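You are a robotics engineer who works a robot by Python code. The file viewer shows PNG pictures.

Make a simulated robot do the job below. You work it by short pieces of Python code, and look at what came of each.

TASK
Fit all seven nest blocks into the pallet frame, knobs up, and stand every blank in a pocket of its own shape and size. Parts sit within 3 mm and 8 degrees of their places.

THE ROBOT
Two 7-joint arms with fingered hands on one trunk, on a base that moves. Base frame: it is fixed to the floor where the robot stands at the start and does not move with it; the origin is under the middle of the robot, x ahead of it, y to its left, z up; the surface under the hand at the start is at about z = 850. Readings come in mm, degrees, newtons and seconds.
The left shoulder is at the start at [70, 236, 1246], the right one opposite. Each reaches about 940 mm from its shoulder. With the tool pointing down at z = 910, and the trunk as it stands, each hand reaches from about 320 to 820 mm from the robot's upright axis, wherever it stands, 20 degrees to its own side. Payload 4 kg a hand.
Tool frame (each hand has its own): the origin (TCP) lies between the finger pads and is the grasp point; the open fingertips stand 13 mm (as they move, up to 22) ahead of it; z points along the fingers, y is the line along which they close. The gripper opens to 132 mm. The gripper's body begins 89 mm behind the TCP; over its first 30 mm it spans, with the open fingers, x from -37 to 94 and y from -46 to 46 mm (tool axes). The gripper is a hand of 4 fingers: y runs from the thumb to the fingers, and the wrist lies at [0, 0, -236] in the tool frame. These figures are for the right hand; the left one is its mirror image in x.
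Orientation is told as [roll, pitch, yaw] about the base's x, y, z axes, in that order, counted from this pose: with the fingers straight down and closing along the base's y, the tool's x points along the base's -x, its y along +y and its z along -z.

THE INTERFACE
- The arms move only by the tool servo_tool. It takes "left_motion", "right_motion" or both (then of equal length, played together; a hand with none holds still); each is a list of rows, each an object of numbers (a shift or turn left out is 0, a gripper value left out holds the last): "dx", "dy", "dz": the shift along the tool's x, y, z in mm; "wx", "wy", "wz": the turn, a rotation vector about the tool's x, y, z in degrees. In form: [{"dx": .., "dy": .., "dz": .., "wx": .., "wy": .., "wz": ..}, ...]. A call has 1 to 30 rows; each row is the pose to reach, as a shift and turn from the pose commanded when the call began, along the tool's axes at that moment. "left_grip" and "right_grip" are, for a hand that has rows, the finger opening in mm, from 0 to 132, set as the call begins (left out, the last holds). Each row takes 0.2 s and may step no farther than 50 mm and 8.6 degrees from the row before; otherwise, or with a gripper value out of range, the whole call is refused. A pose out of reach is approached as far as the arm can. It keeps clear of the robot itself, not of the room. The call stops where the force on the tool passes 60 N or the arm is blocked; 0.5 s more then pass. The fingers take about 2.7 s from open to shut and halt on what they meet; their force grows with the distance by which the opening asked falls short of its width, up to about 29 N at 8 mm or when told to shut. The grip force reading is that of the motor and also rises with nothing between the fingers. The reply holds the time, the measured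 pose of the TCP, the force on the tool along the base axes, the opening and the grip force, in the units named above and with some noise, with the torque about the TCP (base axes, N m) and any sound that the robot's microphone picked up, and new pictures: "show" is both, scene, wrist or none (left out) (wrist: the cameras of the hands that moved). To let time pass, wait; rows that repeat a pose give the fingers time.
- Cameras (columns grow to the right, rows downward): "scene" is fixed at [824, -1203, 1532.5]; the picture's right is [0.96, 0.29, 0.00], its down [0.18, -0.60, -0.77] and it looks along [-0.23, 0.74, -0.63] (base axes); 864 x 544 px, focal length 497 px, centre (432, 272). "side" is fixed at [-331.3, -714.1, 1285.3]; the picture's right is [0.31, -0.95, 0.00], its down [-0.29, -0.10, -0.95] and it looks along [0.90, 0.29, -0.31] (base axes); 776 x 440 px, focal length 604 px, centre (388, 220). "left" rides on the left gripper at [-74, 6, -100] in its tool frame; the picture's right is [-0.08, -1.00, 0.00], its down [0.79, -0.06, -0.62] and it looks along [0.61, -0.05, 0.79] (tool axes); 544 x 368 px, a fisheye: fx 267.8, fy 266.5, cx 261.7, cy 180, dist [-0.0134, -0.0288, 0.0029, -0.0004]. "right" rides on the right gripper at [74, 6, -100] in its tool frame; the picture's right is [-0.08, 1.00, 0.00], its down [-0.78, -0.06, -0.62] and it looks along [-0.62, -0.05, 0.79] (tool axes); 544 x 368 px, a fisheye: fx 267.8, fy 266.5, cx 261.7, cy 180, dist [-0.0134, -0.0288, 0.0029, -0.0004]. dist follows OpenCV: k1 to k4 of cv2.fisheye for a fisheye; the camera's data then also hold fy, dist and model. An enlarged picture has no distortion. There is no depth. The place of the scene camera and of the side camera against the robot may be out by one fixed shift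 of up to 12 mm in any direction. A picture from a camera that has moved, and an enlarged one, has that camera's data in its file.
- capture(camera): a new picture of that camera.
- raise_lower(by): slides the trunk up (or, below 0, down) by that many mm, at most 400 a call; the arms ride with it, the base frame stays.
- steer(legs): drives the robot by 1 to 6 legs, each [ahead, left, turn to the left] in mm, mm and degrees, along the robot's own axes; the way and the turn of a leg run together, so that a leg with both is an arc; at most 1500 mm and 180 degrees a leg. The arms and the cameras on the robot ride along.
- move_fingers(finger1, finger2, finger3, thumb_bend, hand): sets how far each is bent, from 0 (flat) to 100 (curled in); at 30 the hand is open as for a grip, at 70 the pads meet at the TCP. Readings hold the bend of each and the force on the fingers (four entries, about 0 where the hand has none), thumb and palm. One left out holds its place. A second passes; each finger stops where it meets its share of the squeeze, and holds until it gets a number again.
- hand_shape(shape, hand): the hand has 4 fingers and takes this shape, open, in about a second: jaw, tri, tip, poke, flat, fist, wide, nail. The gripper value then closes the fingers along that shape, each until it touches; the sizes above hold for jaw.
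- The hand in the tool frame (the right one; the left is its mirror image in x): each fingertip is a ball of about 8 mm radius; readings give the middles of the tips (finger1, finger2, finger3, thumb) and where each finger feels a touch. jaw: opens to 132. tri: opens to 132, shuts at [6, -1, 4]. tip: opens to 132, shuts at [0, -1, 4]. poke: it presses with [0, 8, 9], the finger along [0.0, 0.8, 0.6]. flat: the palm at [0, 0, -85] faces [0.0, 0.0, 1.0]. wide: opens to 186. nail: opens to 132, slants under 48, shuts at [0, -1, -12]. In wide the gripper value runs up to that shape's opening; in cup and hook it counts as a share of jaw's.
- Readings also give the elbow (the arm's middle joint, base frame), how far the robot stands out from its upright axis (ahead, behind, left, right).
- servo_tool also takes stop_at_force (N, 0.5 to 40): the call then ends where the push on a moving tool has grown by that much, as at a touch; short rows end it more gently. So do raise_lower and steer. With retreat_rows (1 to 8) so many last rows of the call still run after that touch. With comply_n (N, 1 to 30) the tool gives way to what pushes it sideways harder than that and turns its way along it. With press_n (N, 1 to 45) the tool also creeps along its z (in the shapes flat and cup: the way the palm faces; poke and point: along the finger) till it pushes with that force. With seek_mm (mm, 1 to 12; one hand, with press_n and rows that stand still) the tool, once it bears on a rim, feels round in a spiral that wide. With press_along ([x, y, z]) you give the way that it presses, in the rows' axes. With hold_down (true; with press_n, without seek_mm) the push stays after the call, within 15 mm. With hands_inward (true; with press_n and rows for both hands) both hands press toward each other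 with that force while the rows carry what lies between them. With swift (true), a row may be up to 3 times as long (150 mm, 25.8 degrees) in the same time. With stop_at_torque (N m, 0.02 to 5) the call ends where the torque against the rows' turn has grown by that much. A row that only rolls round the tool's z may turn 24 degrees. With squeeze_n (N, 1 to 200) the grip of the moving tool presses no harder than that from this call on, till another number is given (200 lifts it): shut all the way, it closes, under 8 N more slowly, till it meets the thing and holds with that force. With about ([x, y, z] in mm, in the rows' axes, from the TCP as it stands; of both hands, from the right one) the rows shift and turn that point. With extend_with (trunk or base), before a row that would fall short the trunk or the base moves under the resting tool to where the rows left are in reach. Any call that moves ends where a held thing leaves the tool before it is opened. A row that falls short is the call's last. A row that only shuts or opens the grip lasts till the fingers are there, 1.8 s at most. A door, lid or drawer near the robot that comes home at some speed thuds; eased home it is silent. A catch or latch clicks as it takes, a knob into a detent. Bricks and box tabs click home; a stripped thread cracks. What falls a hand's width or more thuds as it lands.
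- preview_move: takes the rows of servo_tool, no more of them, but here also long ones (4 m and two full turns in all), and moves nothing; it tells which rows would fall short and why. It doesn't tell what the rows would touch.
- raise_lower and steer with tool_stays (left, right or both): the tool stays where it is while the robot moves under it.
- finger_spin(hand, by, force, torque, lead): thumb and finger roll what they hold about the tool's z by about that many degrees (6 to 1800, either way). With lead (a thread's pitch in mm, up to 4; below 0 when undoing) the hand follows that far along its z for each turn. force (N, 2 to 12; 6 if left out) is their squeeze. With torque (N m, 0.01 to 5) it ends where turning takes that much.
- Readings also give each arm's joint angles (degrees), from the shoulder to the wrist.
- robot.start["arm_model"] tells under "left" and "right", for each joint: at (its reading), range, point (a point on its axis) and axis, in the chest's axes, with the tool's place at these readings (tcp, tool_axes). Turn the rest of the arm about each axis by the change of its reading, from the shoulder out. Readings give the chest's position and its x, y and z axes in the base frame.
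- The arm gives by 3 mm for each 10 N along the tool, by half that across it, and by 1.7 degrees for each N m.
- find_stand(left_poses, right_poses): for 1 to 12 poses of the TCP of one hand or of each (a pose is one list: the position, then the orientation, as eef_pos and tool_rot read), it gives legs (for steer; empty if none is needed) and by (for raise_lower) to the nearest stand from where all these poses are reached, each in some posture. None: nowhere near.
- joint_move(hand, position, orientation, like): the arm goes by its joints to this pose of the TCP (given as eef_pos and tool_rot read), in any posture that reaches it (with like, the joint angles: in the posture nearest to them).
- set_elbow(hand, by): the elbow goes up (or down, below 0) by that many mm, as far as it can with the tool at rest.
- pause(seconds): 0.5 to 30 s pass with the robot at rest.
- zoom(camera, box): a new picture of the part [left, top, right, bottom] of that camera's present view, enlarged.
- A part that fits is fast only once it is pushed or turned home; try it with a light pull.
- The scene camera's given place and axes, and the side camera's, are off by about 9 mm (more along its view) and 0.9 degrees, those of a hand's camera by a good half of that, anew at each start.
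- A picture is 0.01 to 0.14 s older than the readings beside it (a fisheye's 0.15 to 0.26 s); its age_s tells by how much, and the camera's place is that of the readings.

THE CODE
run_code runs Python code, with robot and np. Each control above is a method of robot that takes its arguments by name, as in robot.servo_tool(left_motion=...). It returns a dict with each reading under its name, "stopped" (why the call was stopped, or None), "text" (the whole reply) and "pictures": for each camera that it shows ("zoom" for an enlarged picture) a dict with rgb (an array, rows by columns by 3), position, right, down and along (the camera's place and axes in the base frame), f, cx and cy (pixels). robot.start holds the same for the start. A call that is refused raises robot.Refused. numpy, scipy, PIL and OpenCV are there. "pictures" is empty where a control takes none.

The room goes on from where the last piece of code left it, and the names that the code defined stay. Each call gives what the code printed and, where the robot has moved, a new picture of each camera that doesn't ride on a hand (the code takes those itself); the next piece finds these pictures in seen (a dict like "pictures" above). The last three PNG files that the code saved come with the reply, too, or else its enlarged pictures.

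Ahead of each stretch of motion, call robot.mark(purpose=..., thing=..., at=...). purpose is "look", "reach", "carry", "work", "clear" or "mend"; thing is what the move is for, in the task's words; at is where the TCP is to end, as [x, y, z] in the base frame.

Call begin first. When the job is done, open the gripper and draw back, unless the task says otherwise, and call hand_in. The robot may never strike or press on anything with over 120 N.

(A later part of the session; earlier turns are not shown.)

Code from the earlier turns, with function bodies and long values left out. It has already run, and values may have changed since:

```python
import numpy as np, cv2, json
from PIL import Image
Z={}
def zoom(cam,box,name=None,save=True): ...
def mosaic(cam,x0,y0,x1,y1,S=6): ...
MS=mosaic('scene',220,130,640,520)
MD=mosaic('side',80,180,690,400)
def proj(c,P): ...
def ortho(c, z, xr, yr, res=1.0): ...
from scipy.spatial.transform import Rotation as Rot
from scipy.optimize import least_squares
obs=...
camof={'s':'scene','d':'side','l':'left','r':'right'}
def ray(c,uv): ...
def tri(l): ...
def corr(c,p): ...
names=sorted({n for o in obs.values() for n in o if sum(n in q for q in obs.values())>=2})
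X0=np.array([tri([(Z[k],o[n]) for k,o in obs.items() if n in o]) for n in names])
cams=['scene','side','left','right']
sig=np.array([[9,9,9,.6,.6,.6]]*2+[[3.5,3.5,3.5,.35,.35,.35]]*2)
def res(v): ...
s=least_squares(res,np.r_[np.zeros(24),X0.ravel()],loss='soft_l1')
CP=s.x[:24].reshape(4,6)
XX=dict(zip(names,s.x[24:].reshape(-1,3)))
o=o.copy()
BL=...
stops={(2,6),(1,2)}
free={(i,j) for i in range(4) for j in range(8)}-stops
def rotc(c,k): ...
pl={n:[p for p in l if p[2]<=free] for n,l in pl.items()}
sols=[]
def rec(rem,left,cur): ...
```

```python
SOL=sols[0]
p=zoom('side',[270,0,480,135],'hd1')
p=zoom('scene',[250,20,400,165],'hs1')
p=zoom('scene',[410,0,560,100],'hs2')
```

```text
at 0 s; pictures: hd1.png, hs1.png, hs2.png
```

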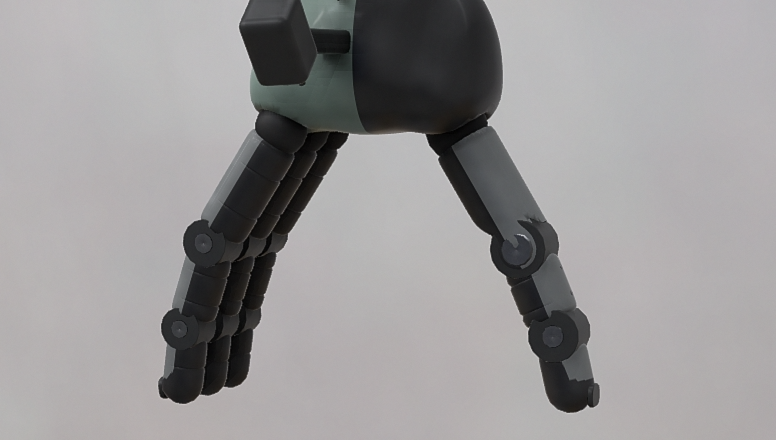

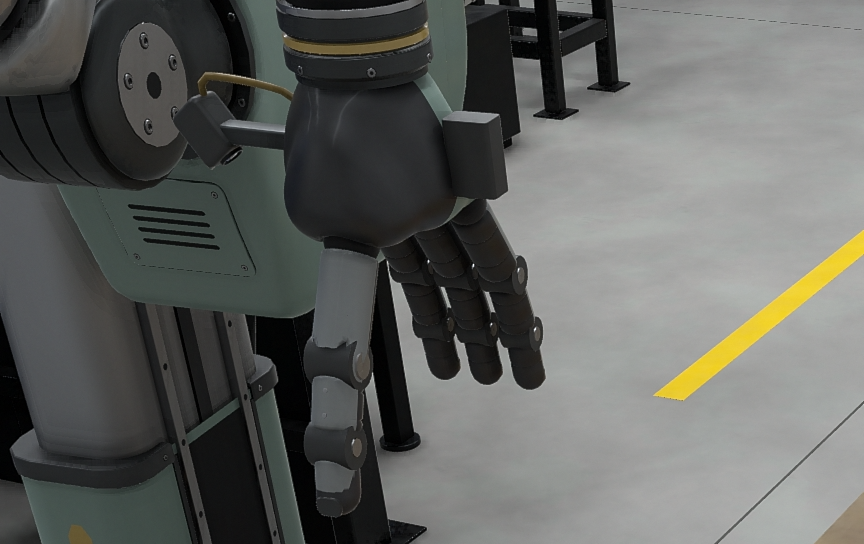

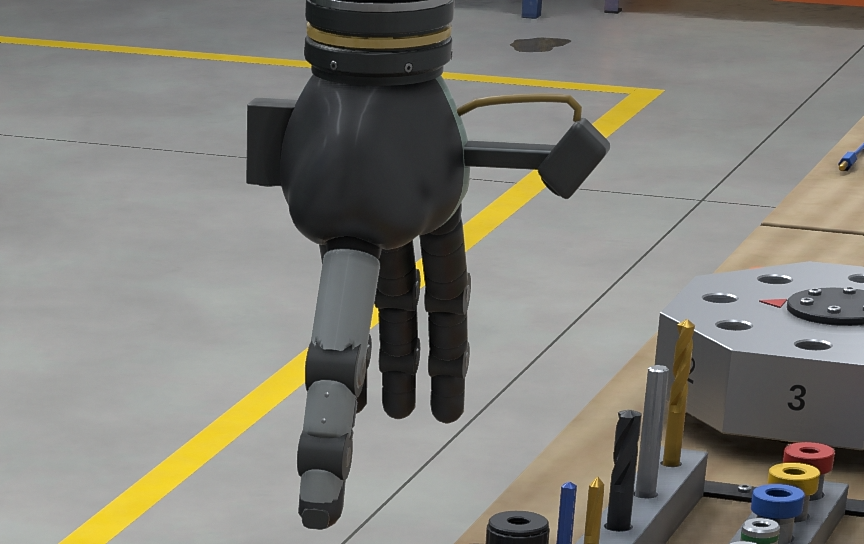

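```python
src=r'''
import numpy as np, cv2
from scipy.spatial.transform import Rotation as Rot
from scipy.ndimage import map_coordinates
from PIL import Image
def Rv(v): return Rot.from_rotvec(np.radians(v)).as_matrix()
def Rz(a):
    a=np.radians(a);c,s=np.cos(a),np.sin(a);return np.array([[c,-s,0],[s,c,0],[0,0,1.]])
R0=np.diag([-1.,1,-1])
def toolR(rpy): return Rot.from_euler('xyz',rpy,degrees=True).as_matrix()@R0
def rpy_of(R): return Rot.from_matrix(R@R0.T).as_euler('xyz',degrees=True)
def poseR(p):  # x y z tiltx tilty yaw
    return Rv([p[3],p[4],0])@Rz(p[5])
def outline(cells):
    E={}
    S=set(cells)
    for (i,j) in cells:
        if (i,j-1) not in S:E[(i-.5,j-.5)]=(i+.5,j-.5)
        if (i+1,j) not in S:E[(i+.5,j-.5)]=(i+.5,j+.5)
        if (i,j+1) not in S:E[(i+.5,j+.5)]=(i-.5,j+.5)
        if (i-1,j) not in S:E[(i-.5,j+.5)]=(i-.5,j-.5)
    s=min(E);L=[s]
    while E[L[-1]]!=s:L.append(E[L[-1]])
    L=np.array(L);a=L-np.roll(L,1,0);b=np.roll(L,-1,0)-L
    k=np.abs(a[:,0]*b[:,1]-a[:,1]*b[:,0])>1e-6
    inn=np.c_[-a[:,1],a[:,0]]+np.c_[-b[:,1],b[:,0]]
    return L[k],inn[k]
def seg(a,b,n,m=0.12):
    a=np.array(a,float);b=np.array(b,float);t=np.linspace(m,1-m,n)[:,None]
    d=b-a
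    return a+t*d,np.tile(d/np.linalg.norm(d),(n,1))
def polyedges(V,z,ns,m=None):
    o=[]
    for k in range(len(V)):
        n=ns[k] if hasattr(ns,'__len__') else ns
        o.append(seg([*V[k],z],[*V[(k+1)%len(V)],z],n,m if m else 0.6/n))
    return o
def circ(c,r,z,n):
    a=(np.arange(n)+.5)*2*np.pi/n
    return np.c_[c[0]+r*np.cos(a),c[1]+r*np.sin(a),np.full(n,z)],np.c_[-np.sin(a),np.cos(a),np.zeros(n)]
def cylsil(c,r,z0,z1,C,n):
    d=C[:2]-np.array(c);ph=np.arctan2(d[1],d[0]);al=np.arccos(min(0.999,r/np.linalg.norm(d)))
    return [seg([c[0]+r*np.cos(ph+s*al),c[1]+r*np.sin(ph+s*al),z0],[c[0]+r*np.cos(ph+s*al),c[1]+r*np.sin(ph+s*al),z1],n) for s in(1,-1)]
def ngon(n,af,c=(0,0),a0=0):
    r=af/2/np.cos(np.pi/n);a=a0+np.arange(n)*2*np.pi/n
    return np.c_[c[0]+r*np.cos(a),c[1]+r*np.sin(a)]
def rect(x0,x1,y0,y1): return np.array([[x0,y0],[x1,y0],[x1,y1],[x0,y1]],float)
def cat(l,ok=None):
    P=np.vstack([a for a,b in l]);T=np.vstack([b for a,b in l])
    return P,T,(np.ones(len(P),bool) if ok is None else ok)
def geom(o,W,C):
    """edge samples in the local frame; C camera in local frame"""
    k=o['kind']
    if k=='block':
        Pp,g,H=W['blk'];rs,rh,hh,kt=W['knob']
        L,inn=o['out'];V=L*Pp+inn*g
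        ns=[int(round(np.abs(L[(i+1)%len(L)]-L[i]).sum()*6)) for i in range(len(L))]
        l=polyedges(V,H,ns)+polyedges(V,0,ns)+[seg([*v,0],[*v,H],3,.25) for v in V]
        for c,t in o['pk'].items():
            d=W['pk_'+o['name']+t];cc=np.array(c)*Pp+d[1:3]
            if t in'LS': l.append(circ(cc,d[0]/2,H,20))
            elif t=='Q': l+=polyedges(ngon(4,d[0],cc,np.pi/4+np.radians(d[3])),H,5)
            else: l+=polyedges(ngon(6,d[0],cc,np.radians(d[3])),H,4)
        kc=W['kn_'+o['name']]
        l+=cylsil(kc,rs,H+2,H+kt-hh-1,C,4)+cylsil(kc,rh,H+kt-hh,H+kt-1,C,2)
        P,T,ok=cat(l)
        p,t=circ(kc,rh-.4,H+kt-.4,16);nn=np.c_[t[:,1],-t[:,0],t[:,2]]
        return np.vstack([P,p]),np.vstack([T,t]),np.r_[ok,((C-p)*nn).sum(1)<0]
    if k=='blank':
        t=o['t'];af,h=W['d_'+o['name']];rho=W['rho'][0]
        if t in'LS':
            p1,t1=circ((0,0),af/2-rho,h-rho,28);p0,t0=circ((0,0),af/2-rho*.5,rho*.5,28)
            l=cylsil((0,0),af/2,2,h-2,C,8);Ps,Ts,oks=cat(l)
        else:
            n=4 if t=='Q' else 6;a0=np.pi/4 if t=='Q' else 0
            p1,t1,_=cat(polyedges(ngon(n,af-2*rho,a0=a0),h-rho,5));p0,t0,_=cat(polyedges(ngon(n,af-rho,a0=a0),rho*.5,5))
            V=ngon(n,af-W['rho'][1],a0=a0);Ps,Ts,_=cat([seg([*v,2],[*v,h-2],8) for v in V])
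            e=np.roll(V,-1,0)-V;fr=((C[:2]-V)*np.c_[e[:,1],-e[:,0]]).sum(1)>0
            oks=np.repeat(fr!=np.roll(fr,1),8)
        out=[];oo=[]
        for p,tt,sg,rr in((p1,t1,1,rho),(p0,t0,-1,rho*.5)):
            nn=np.c_[tt[:,1],-tt[:,0],tt[:,2]];v=C-p
            m=np.cross(tt,v);m/=np.linalg.norm(m,axis=1)[:,None]
            m*=np.sign((m*(nn+[0,0,sg])).sum(1))[:,None]
            out.append(p+rr*m);oo.append(((v*nn).sum(1)>0)!=(sg*v[:,2]>0))
        return np.vstack(out+[Ps]),np.vstack([t1,t0,Ts]),np.r_[oo[0],oo[1],oks]
    if k=='frame':
        ix,iy,w,zf,zt,ss,zs=W['frm'];Pp=W['blk'][0]
        l=polyedges(rect(-ix/2,ix/2,-iy/2,iy/2),zt,[20,40,20,40])+polyedges(rect(-ix/2-w,ix/2+w,-iy/2-w,iy/2+w),zt,[20,40,20,40])
        l+=polyedges(rect(-ix/2,ix/2,-iy/2,iy/2),zf,[20,40,20,40])+polyedges(rect(-ix/2-w,ix/2+w,-iy/2-w,iy/2+w),zf,[20,0+40,20,40])[0::2]
        for cx,cy in((.5,2.5),(-.5,-1.5)):
            V=rect(cx*Pp-ss/2,cx*Pp+ss/2,cy*Pp-ss/2,cy*Pp+ss/2)
            l+=polyedges(V,zs,7)+polyedges(V,zf,7)+[seg([*v,zf],[*v,zs],2,.3) for v in V]
        return cat(l)
def solids(o,W):
    k=o['kind']
    if k=='block':
        Pp,g,H=W['blk'];rs,rh,hh,kt=W['knob'];S=set(o['cells']);l=[]
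        for(i,j)in S:
            a=Pp/2-g;l.append((rect(i*Pp-a,i*Pp+a,j*Pp-a,j*Pp+a),0,H))
            if(i+1,j)in S:l.append((rect(i*Pp,i*Pp+Pp,j*Pp-a,j*Pp+a),0,H))
            if(i,j+1)in S:l.append((rect(i*Pp-a,i*Pp+a,j*Pp,j*Pp+Pp),0,H))
        kc=W['kn_'+o['name']]
        return l+[(ngon(12,1.92*rs,kc),H,H+kt),(ngon(12,1.85*rh,kc),H+kt-hh,H+kt-.7)]
    if k=='blank':
        af,h=W['d_'+o['name']];t=o['t']
        return [(ngon({'Q':4,'H':6}.get(t,16),af-1.2,a0=np.pi/4 if t=='Q' else 0),.5,h-.8)]
    if k=='frame':
        ix,iy,w,zf,zt,ss,zs=W['frm'];Pp=W['blk'][0];a,b=ix/2,iy/2
        l=[(rect(-a-w,-a,-b-w,b+w),0,zt),(rect(a,a+w,-b-w,b+w),0,zt),(rect(-a-w,a+w,-b-w,-b),0,zt),(rect(-a-w,a+w,b,b+w),0,zt)]
        return l+[(rect(cx*Pp-ss/2,cx*Pp+ss/2,cy*Pp-ss/2,cy*Pp+ss/2),0,zs) for cx,cy in((.5,2.5),(-.5,-1.5))]
def blocked(P,C,sol,eps=0.15):
    D=C-P;out=np.zeros(len(P),bool)
    for V,z0,z1 in sol:
        e=np.roll(V,-1,0)-V;n=np.c_[e[:,1],-e[:,0]];n/=np.linalg.norm(n,axis=1)[:,None]
        N=np.vstack([np.c_[n,np.zeros(len(n))],[0,0,1],[0,0,-1]]);d=np.r_[(n*V).sum(1),z1,-z0]-eps
        a=d-P@N.T;b=D@N.T;b=np.where(np.abs(b)<1e-9,1e-9,b);t=a/b
        t0=np.max(np.where(b<0,t,0),1);t1=np.min(np.where(b>0,t,1),1)
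        out|=t1>t0+1e-6
    return out
def capsblocked(P,C,caps):
    out=np.zeros(len(P),bool);D=C-P;L=(D*D).sum(1)
    for a,b,r in caps:
        n=int(np.linalg.norm(b-a)/4)+2
        for s in np.linspace(0,1,n):
            q=a+s*(b-a);t=np.clip(((q-P)*D).sum(1)/L,0,1)
            out|=np.linalg.norm(P+t[:,None]*D-q,axis=1)<r
    return out
def pin(c,P):
    d=(P-c[0])@c[1];return np.c_[c[3]+c[2]*d[:,0]/d[:,2],c[4]+c[2]*d[:,1]/d[:,2]]-0.5,d[:,2]
def camT(im,W):
    p=im['pic'];R=np.c_[p['right'],p['down'],p['along']];C=np.array(p['position'],float)
    e=W['cam_'+im['cam']]
    C=C+R@e[:3];R=R@Rv(e[3:6])
    if im.get('adj'):
        e=W[im['adj']];c0=im['pivot'];Q=Rv(e[3:6]);C=c0+Q@(C-c0)+e[:3];R=Q@R
    if im.get('base'):
        e=W[im['base']];c0=np.array([550.,-260,870]);Q=Rv(e[3:6]);C=c0+Q@(C-c0)+e[:3];R=Q@R
    return C,R,p['f'],p['cx'],p['cy']
def opose(o,W):
    p=W[o['pose']];return p[:3]+[0,0,W['z0'][0]],poseR(p)
def samples(o,W,c):
    if o['kind']=='tips':
        Ps=[];Ts=[]
        for q,ax,rk in o['tips']:
            r=W['tipr'][rk];v=q-c[0];v/=np.linalg.norm(v);u=ax-v*(ax@v);u/=np.linalg.norm(u);w=np.cross(v,u)
            a=np.radians(np.linspace(-80,80,17))[:,None]
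            Ps.append(q+r*(u*np.cos(a)+w*np.sin(a)));Ts.append(-u*np.sin(a)+w*np.cos(a))
        P=np.vstack(Ps);return P,np.vstack(Ts),np.ones(len(P),bool)
    t,R=opose(o,W);P,T,ok=geom(o,W,(c[0]-t)@R)
    return P@R.T+t,T@R.T,ok
def visible(o,W,c,im,objs):
    P,T,ok=samples(o,W,c);uv,z=pin(c,P);h,w=im['pic']['rgb'].shape[:2]
    ok=ok&(z>20)&(uv[:,0]>8)&(uv[:,0]<w-8)&(uv[:,1]>8)&(uv[:,1]<h-8)
    if o['kind']!='tips' and ok.any():
        i=np.where(ok)[0]
        for q in objs:
            if q['kind']=='tips':continue
            t,R=opose(q,W)
            if q is not o:
                D=c[0]-P[i];s=np.clip(((t-P[i])*D).sum(1)/(D*D).sum(1),0,1)
                if np.min(np.linalg.norm(P[i]+s[:,None]*D-t,axis=1))>{'frame':240,'block':125,'blank':60}[q['kind']]:continue
            ok[i]&=~blocked((P[i]-t)@R,(c[0]-t)@R,solids(q,W),0.15 if q is o else -0.4)
        if im.get('caps'): ok[i]&=~capsblocked(P[i],c[0],im['caps'])
    return P,T,ok,uv,z
def prep(im):
    if 'g' not in im:
        a=np.sqrt(im['pic']['rgb'].astype(np.float32)/255)*255
        im['g']=cv2.GaussianBlur(a,(0,0),0.8)
    return im['g']
def match(im,o,W,objs,rmm,thr=2.0):
    c=camT(im,W);P,T,ok,uv,z=visible(o,W,c,im,objs)
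    i=np.where(ok)[0]
    if len(i)<3:return None
    t=pin(c,P[i]+T[i]*.5)[0]-uv[i];tl=np.linalg.norm(t,axis=1);t/=tl[:,None];n=np.c_[-t[:,1],t[:,0]]
    sc=c[2]/z[i];Rp=np.maximum(rmm*sc,2.5);K=int(min(np.max(Rp),70))+3
    s=np.arange(-K,K+.01,.5);g=prep(im);pr=np.zeros((len(i),len(s),3),np.float32)
    for u in(-2,-1,0,1,2):
        Q=(uv[i][:,None]+n[:,None]*s[None,:,None]+t[:,None]*u*1.2).astype(np.float32)
        pr+=cv2.remap(g,Q[...,0],Q[...,1],cv2.INTER_LINEAR,borderMode=cv2.BORDER_REPLICATE)/5
    G=np.zeros(pr.shape[:2]);G[:,2:-2]=np.linalg.norm(pr[:,4:]-pr[:,:-4],axis=2)/2
    pk=np.zeros_like(G,bool);pk[:,1:-1]=(G[:,1:-1]>=G[:,2:])&(G[:,1:-1]>G[:,:-2])
    S=np.where(pk&(np.abs(s)[None]<=Rp[:,None]),G*np.exp(-.5*(s[None]/(Rp[:,None]*.7))**2),0)
    j=S.argmax(1);ar=np.arange(len(i));good=(S[ar,j]>0)&(G[ar,j]>thr)&(tl/sc>0.12);j=np.clip(j,1,len(s)-2)
    a,b,d=G[ar,j-1],G[ar,j],G[ar,j+1];off=s[j]+.5*.5*(a-d)/np.minimum(a-2*b+d,-1e-6)
    if good.sum()<3:return None
    wt=np.clip(b/8,.3,1)/np.hypot(0.12*sc,0.5)
    return dict(im=im,o=o,i=i[good],q=(uv[i]+n*off[:,None])[good],n=n[good],w=wt[good]*im.get('w',1),sc=sc[good],nvis=len(i))
def mres(m,W):
    c=camT(m['im'],W);P=samples(m['o'],W,c)[0][m['i']]
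    return ((pin(c,P)[0]-m['q'])*m['n']).sum(1)
def deps(m):
    o=m['o'];im=m['im'];d={'cam_'+im['cam'],im.get('adj'),im.get('base'),'z0',o.get('pose')}
    if o['kind']=='block':d|={'blk','knob','kn_'+o['name']}|{'pk_'+o['name']+t for t in o['pk'].values()}
    if o['kind']=='blank':d|={'d_'+o['name'],'rho'}
    if o['kind']=='frame':d|={'blk','frm'}
    if o['kind']=='tips':d|={'tipr'}
    return d
def solve(ms,W,free,iters=4,scale=1.5,extra=None):
    """free: key -> (prior mean, sigma); sigma 0 = fixed"""
    idx=[(k,j) for k,(mu,sg) in free.items() for j in range(len(W[k])) if sg[j]>0]
    mu=np.array([free[k][0][j] for k,j in idx]);sg=np.array([free[k][1][j] for k,j in idx],float)
    for it in range(iters):
        x=np.array([W[k][j] for k,j in idx]);A=np.diag(1/sg**2);b=(mu-x)/sg**2
        for m in ms:
            r=mres(m,W);d=deps(m);cols=[a for a,(k,j) in enumerate(idx) if k in d]
            if not cols:continue
            J=np.zeros((len(r),len(cols)))
            for u,a in enumerate(cols):
                k,j=idx[a];W[k][j]+=1e-3;J[:,u]=(mres(m,W)-r)/1e-3;W[k][j]-=1e-3
            w=m['w']**2/(1+(r*m['w']/scale)**2)*0.25
            A[np.ix_(cols,cols)]+=J.T@(J*w[:,None]);b[cols]-=J.T@(w*r)
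        if extra:
            r=extra(W);J=np.zeros((len(r),len(idx)))
            for a,(k,j) in enumerate(idx):
                W[k][j]+=1e-3;J[:,a]=(extra(W)-r)/1e-3;W[k][j]-=1e-3
            A+=J.T@J;b-=J.T@r
        dx=np.linalg.solve(A,b)
        for a,(k,j) in enumerate(idx):W[k][j]+=dx[a]
    sd=np.sqrt(np.diag(np.linalg.inv(A)));out={k:np.zeros(len(W[k])) for k in free}
    for a,(k,j) in enumerate(idx):out[k][j]=sd[a]
    return out
def fit(ims,W,free,sched=(3,2,1.2,.8),only=None,iters=2,extra=None):
    for rmm in sched:
        ms=[]
        for im in ims:
            for o in im['objs']:
                if only is not None and o['name'] not in only:continue
                if o['name'] in im.get('skip',()):continue
                m=match(im,o,W,im['objs'],rmm)
                if m:ms.append(m)
        sd=solve(ms,W,free,iters,scale=max(1.2,rmm*1.8),extra=extra)
    return ms,sd
def stats(ms,W,by='cam'):
    d={}
    for m in ms:
        k=m['im']['cam'] if by=='cam' else m['o']['name'] if by=='obj' else (m['im']['cam'],m['o']['name'])
        e=d.setdefault(k,[[],0]);e[0]+=list(np.abs(mres(m,W))/m['sc']);e[1]+=m['nvis']
    return {k:'%d/%d med %.2f'%(np.sum(np.array(v)<.4),n,np.median(v)) for k,(v,n) in d.items()}
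def overlay(im,W,ms=None,s=1,only=None):
    a=cv2.resize(im['pic']['rgb'],None,fx=s,fy=s,interpolation=cv2.INTER_CUBIC).copy();c=camT(im,W)
    for o in im['objs']:
        if only is not None and o['name'] not in only:continue
        P,T,ok,uv,z=visible(o,W,c,im,im['objs'])
        for u in uv[ok]:cv2.circle(a,(int(((u[0]+.5)*s-.5)*16),int(((u[1]+.5)*s-.5)*16)),20,(255,0,255),-1,cv2.LINE_AA,4)
    return a
'''
open('vis.py','w').write(src); exec(src)
W={'z0':np.array([851.4]),'blk':np.array([46,.6,20.]),'knob':np.array([7,8.5,6,24.5]),'rho':np.array([1.2,.4]),'tipr':np.array([8.,9.]),
   'frm':np.array([185,369,11,4,17.5,44,19.])}
OB={}
PK0={'L':34,'S':26,'Q':26,'H':30};D0={'L':32,'S':24,'Q':24,'H':28}
for n,b in BL.items():
    OB[n]=dict(name=n,kind='block',cells=b['cells'],pk=b['pk'],out=outline(b['cells']),pose='p_'+n)
    W['p_'+n]=np.array([b['pose'][0],b['pose'][1],0,0,0,b['pose'][2]],float);W['kn_'+n]=np.zeros(2)
    for t in b['pk'].values():W['pk_'+n+t]=np.array([PK0[t],0,0,0.])
BK={'c1':('S',0),'c2':('S',0),'c3':('S',0),'c4':('L',0),'c5':('L',0),'c6':('L',0),'c7':('L',0),'q1':('Q',-37),'q2':('Q',20),'q3':('Q',17),'h1':('H',0),'h2':('H',-15),'h3':('H',30)}
for n,(t,a) in BK.items():
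    OB[n]=dict(name=n,kind='blank',t=t,pose='p_'+n);W['p_'+n]=np.array([*XX[n][:2],0,0,0,a],float);W['d_'+n]=np.array([D0[t],45.5])
OB['frame']=dict(name='frame',kind='frame',pose='p_frame');W['p_frame']=np.array([513,-261,0,0,0,-6.4])
for k,c in enumerate(cams):
    p=robot.start['pictures'][c];R=np.c_[p['right'],p['down'],p['along']]
    W['cam_'+c]=np.r_[R.T@CP[k,:3],R.T@CP[k,3:]]
imS=dict(cam='scene',pic=MS,objs=list(OB.values()));imD=dict(cam='side',pic=MD,objs=list(OB.values()))
a=overlay(imS,W);Image.fromarray(a[:1200,600:2520]).save('ov1.png');Image.fromarray(a[900:,:2000]).save('ov2.png')
```

```text
at 0 s; pictures: ov1.png, ov2.png
```

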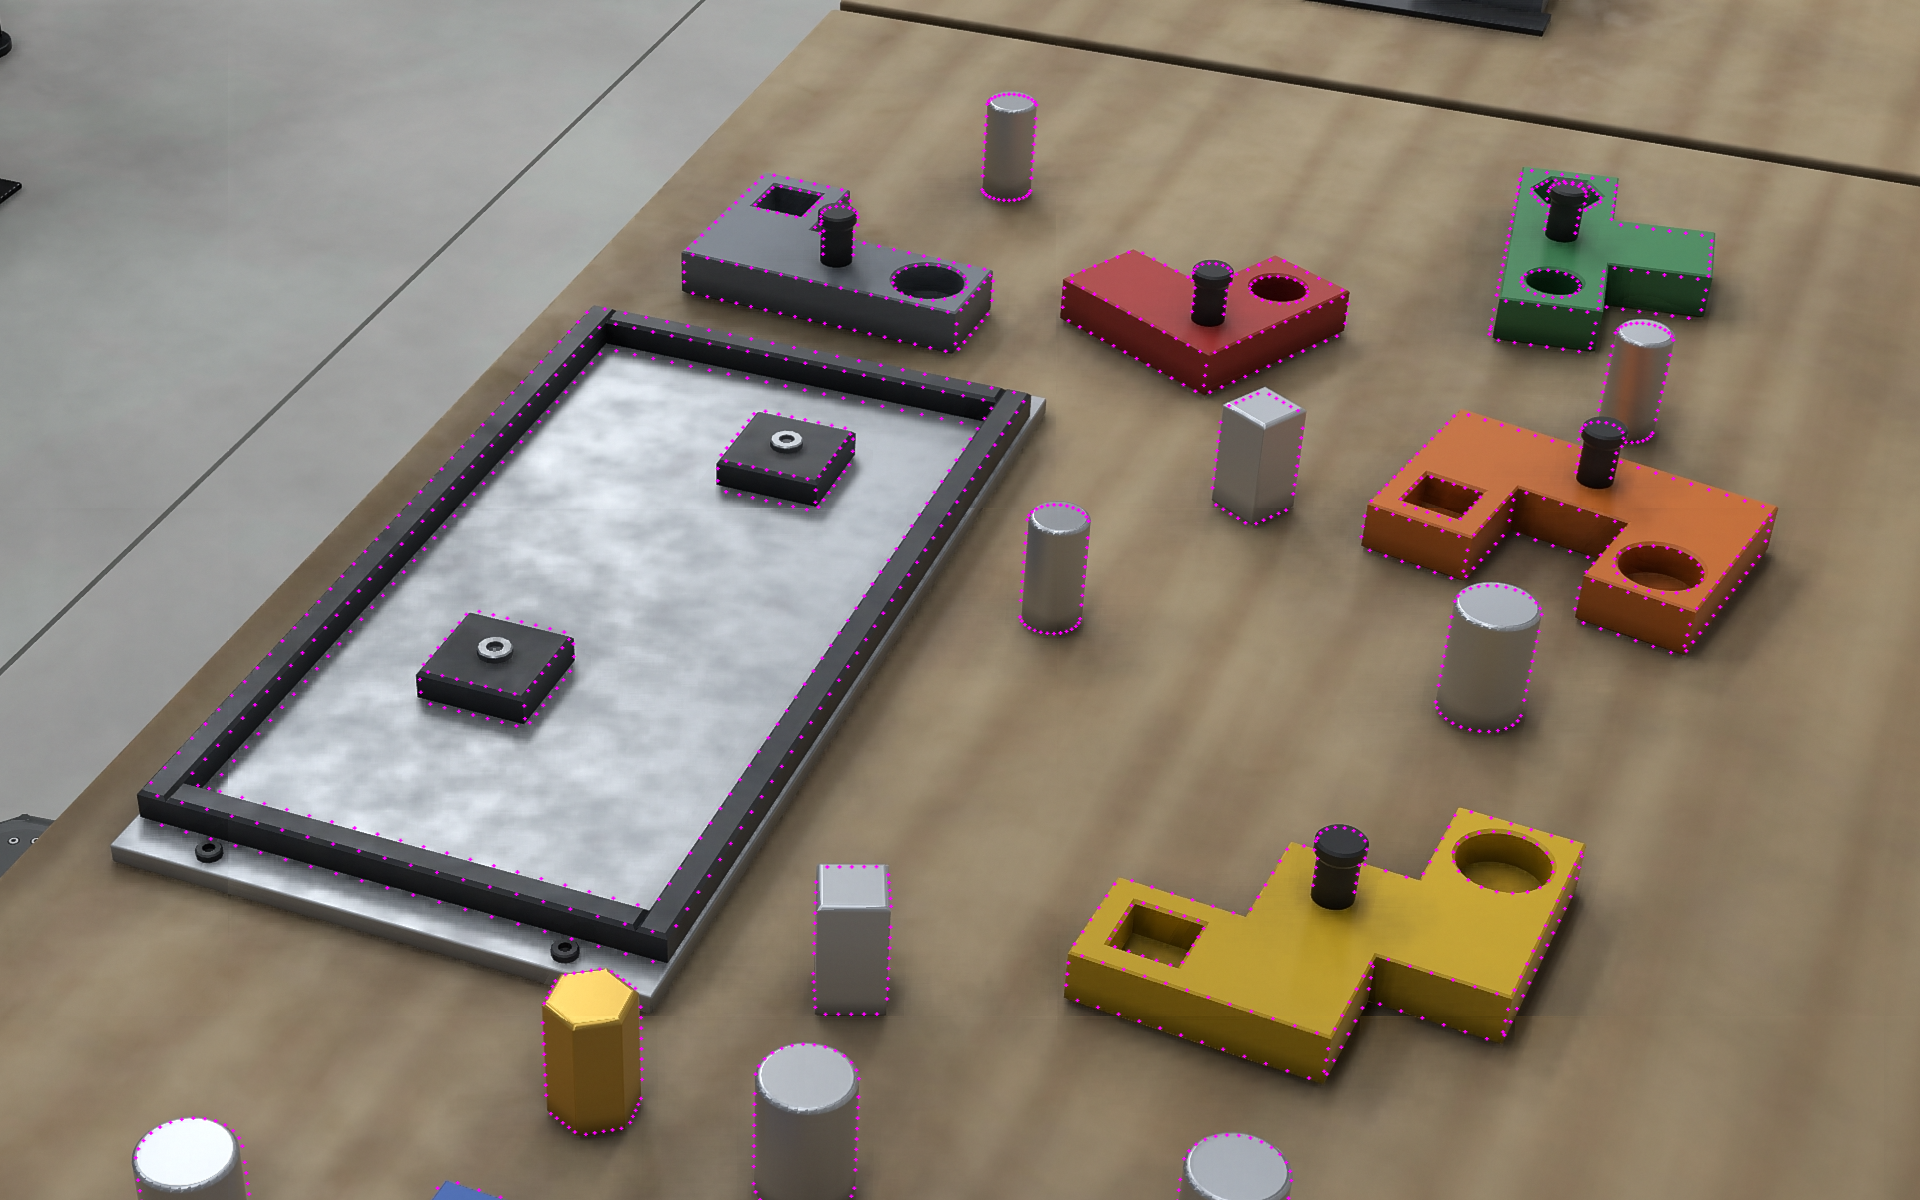

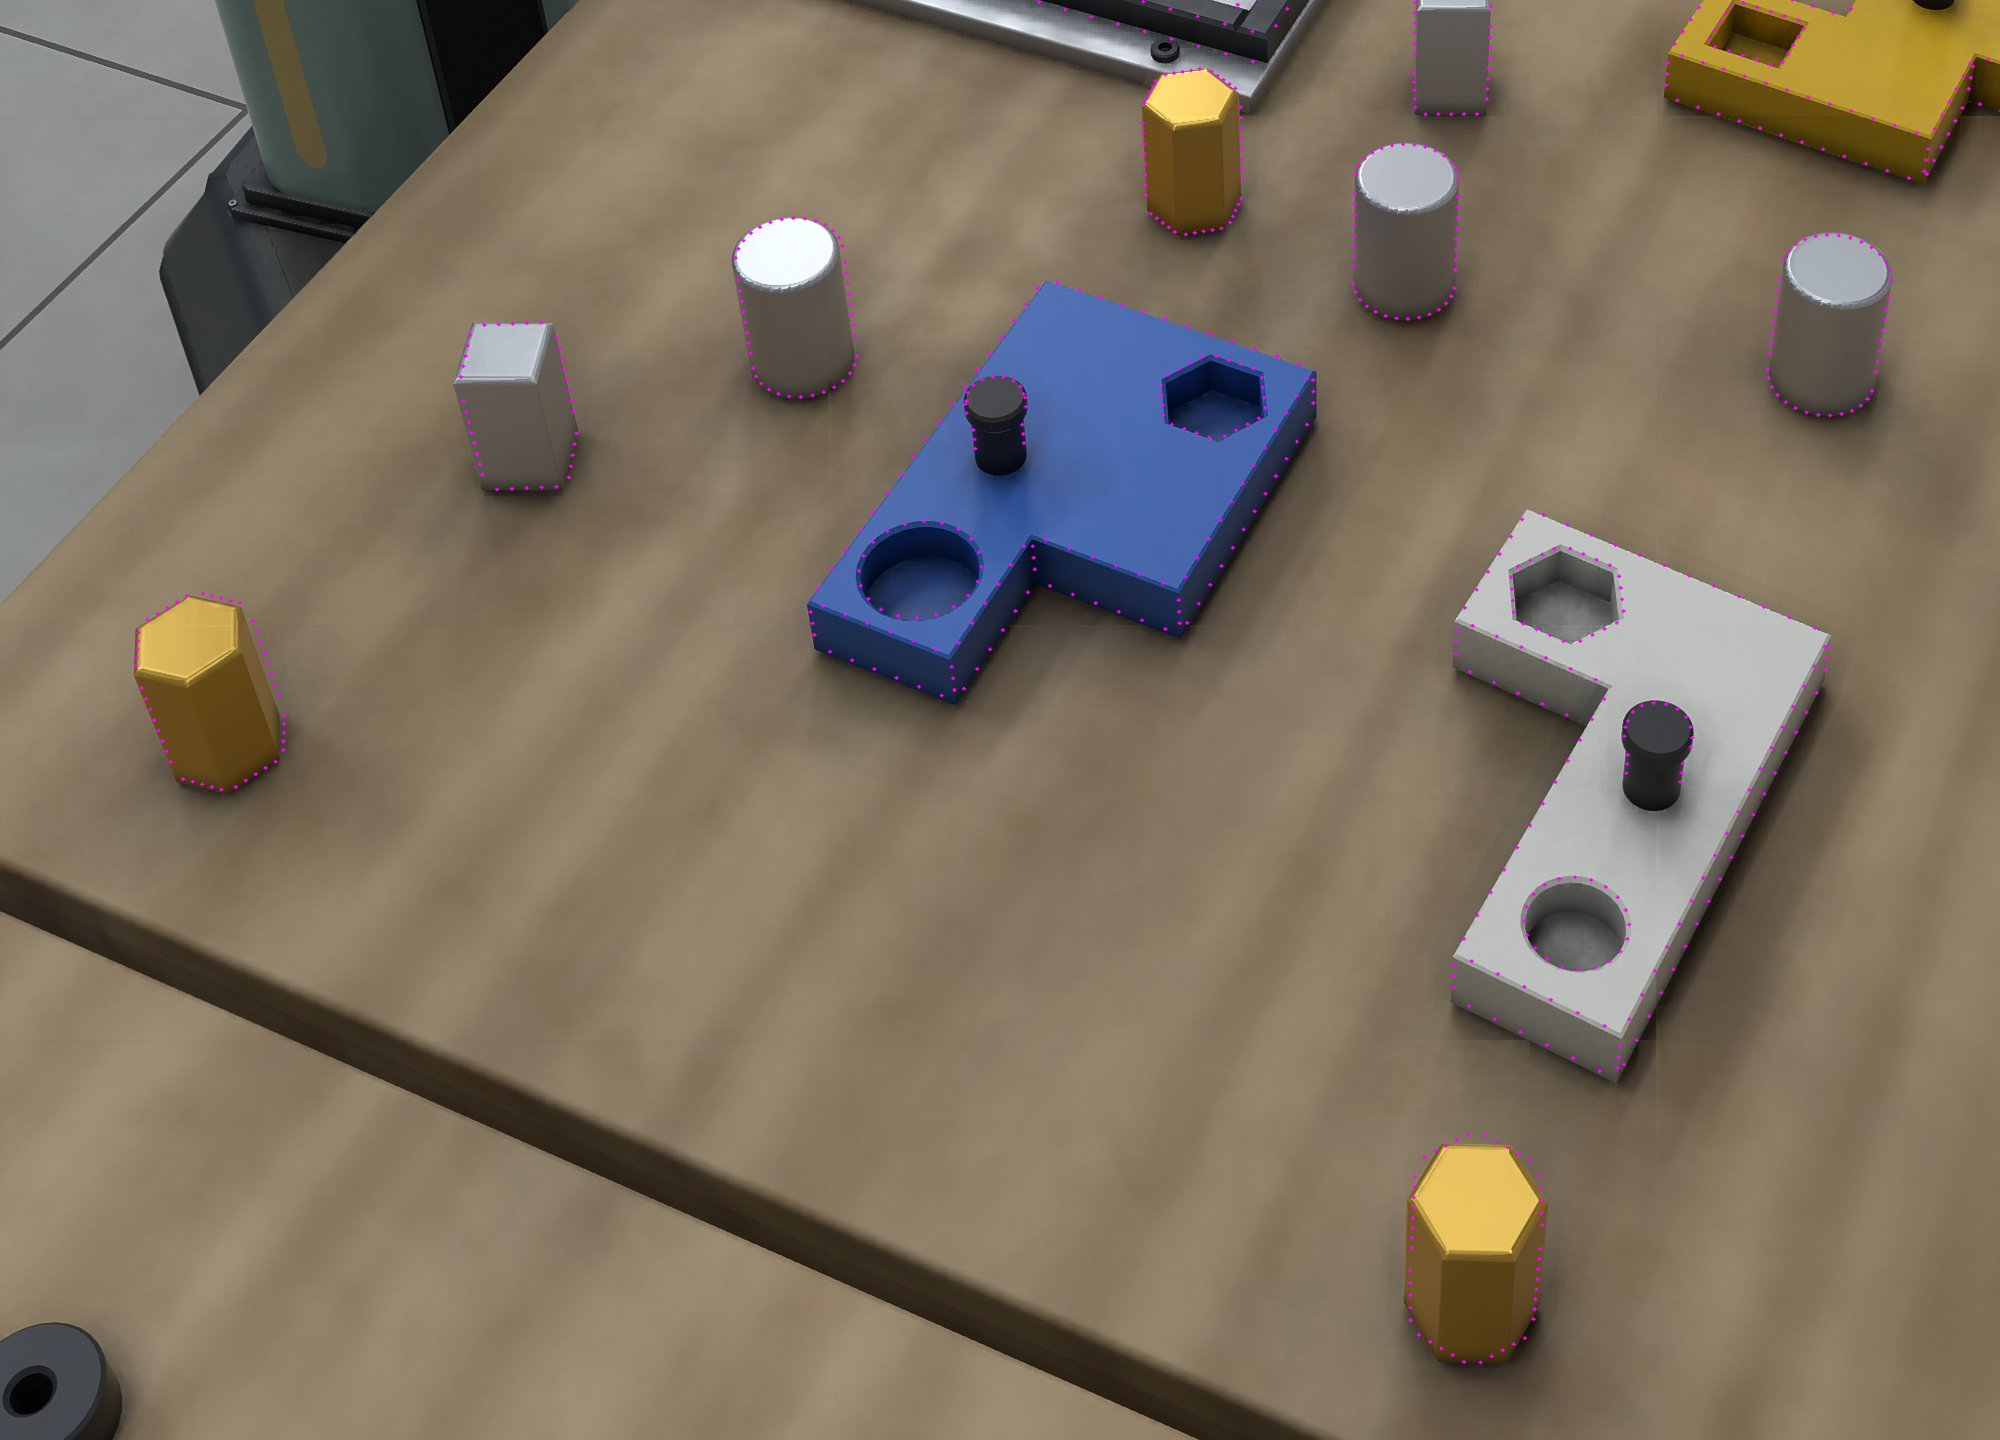

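```python
def crop(a,box,s): return cv2.resize(a[box[1]:box[3],box[0]:box[2]],None,fx=s,fy=s,interpolation=cv2.INTER_CUBIC)
def gam(a,g=0.6): return (255*(a/255.)**g).astype(np.uint8)
Image.fromarray(gam(crop(MS['rgb'],(780,1230,1340,1630),2.5))).save('a1.png')
Image.fromarray(gam(crop(MS['rgb'],(690,560,1330,1020),2.2))).save('a2.png')
Image.fromarray(gam(crop(MD['rgb'],(2400,540,3080,900),2.2))).save('a3.png')
```

```text
at 0 s; pictures: a1.png, a2.png, a3.png
```

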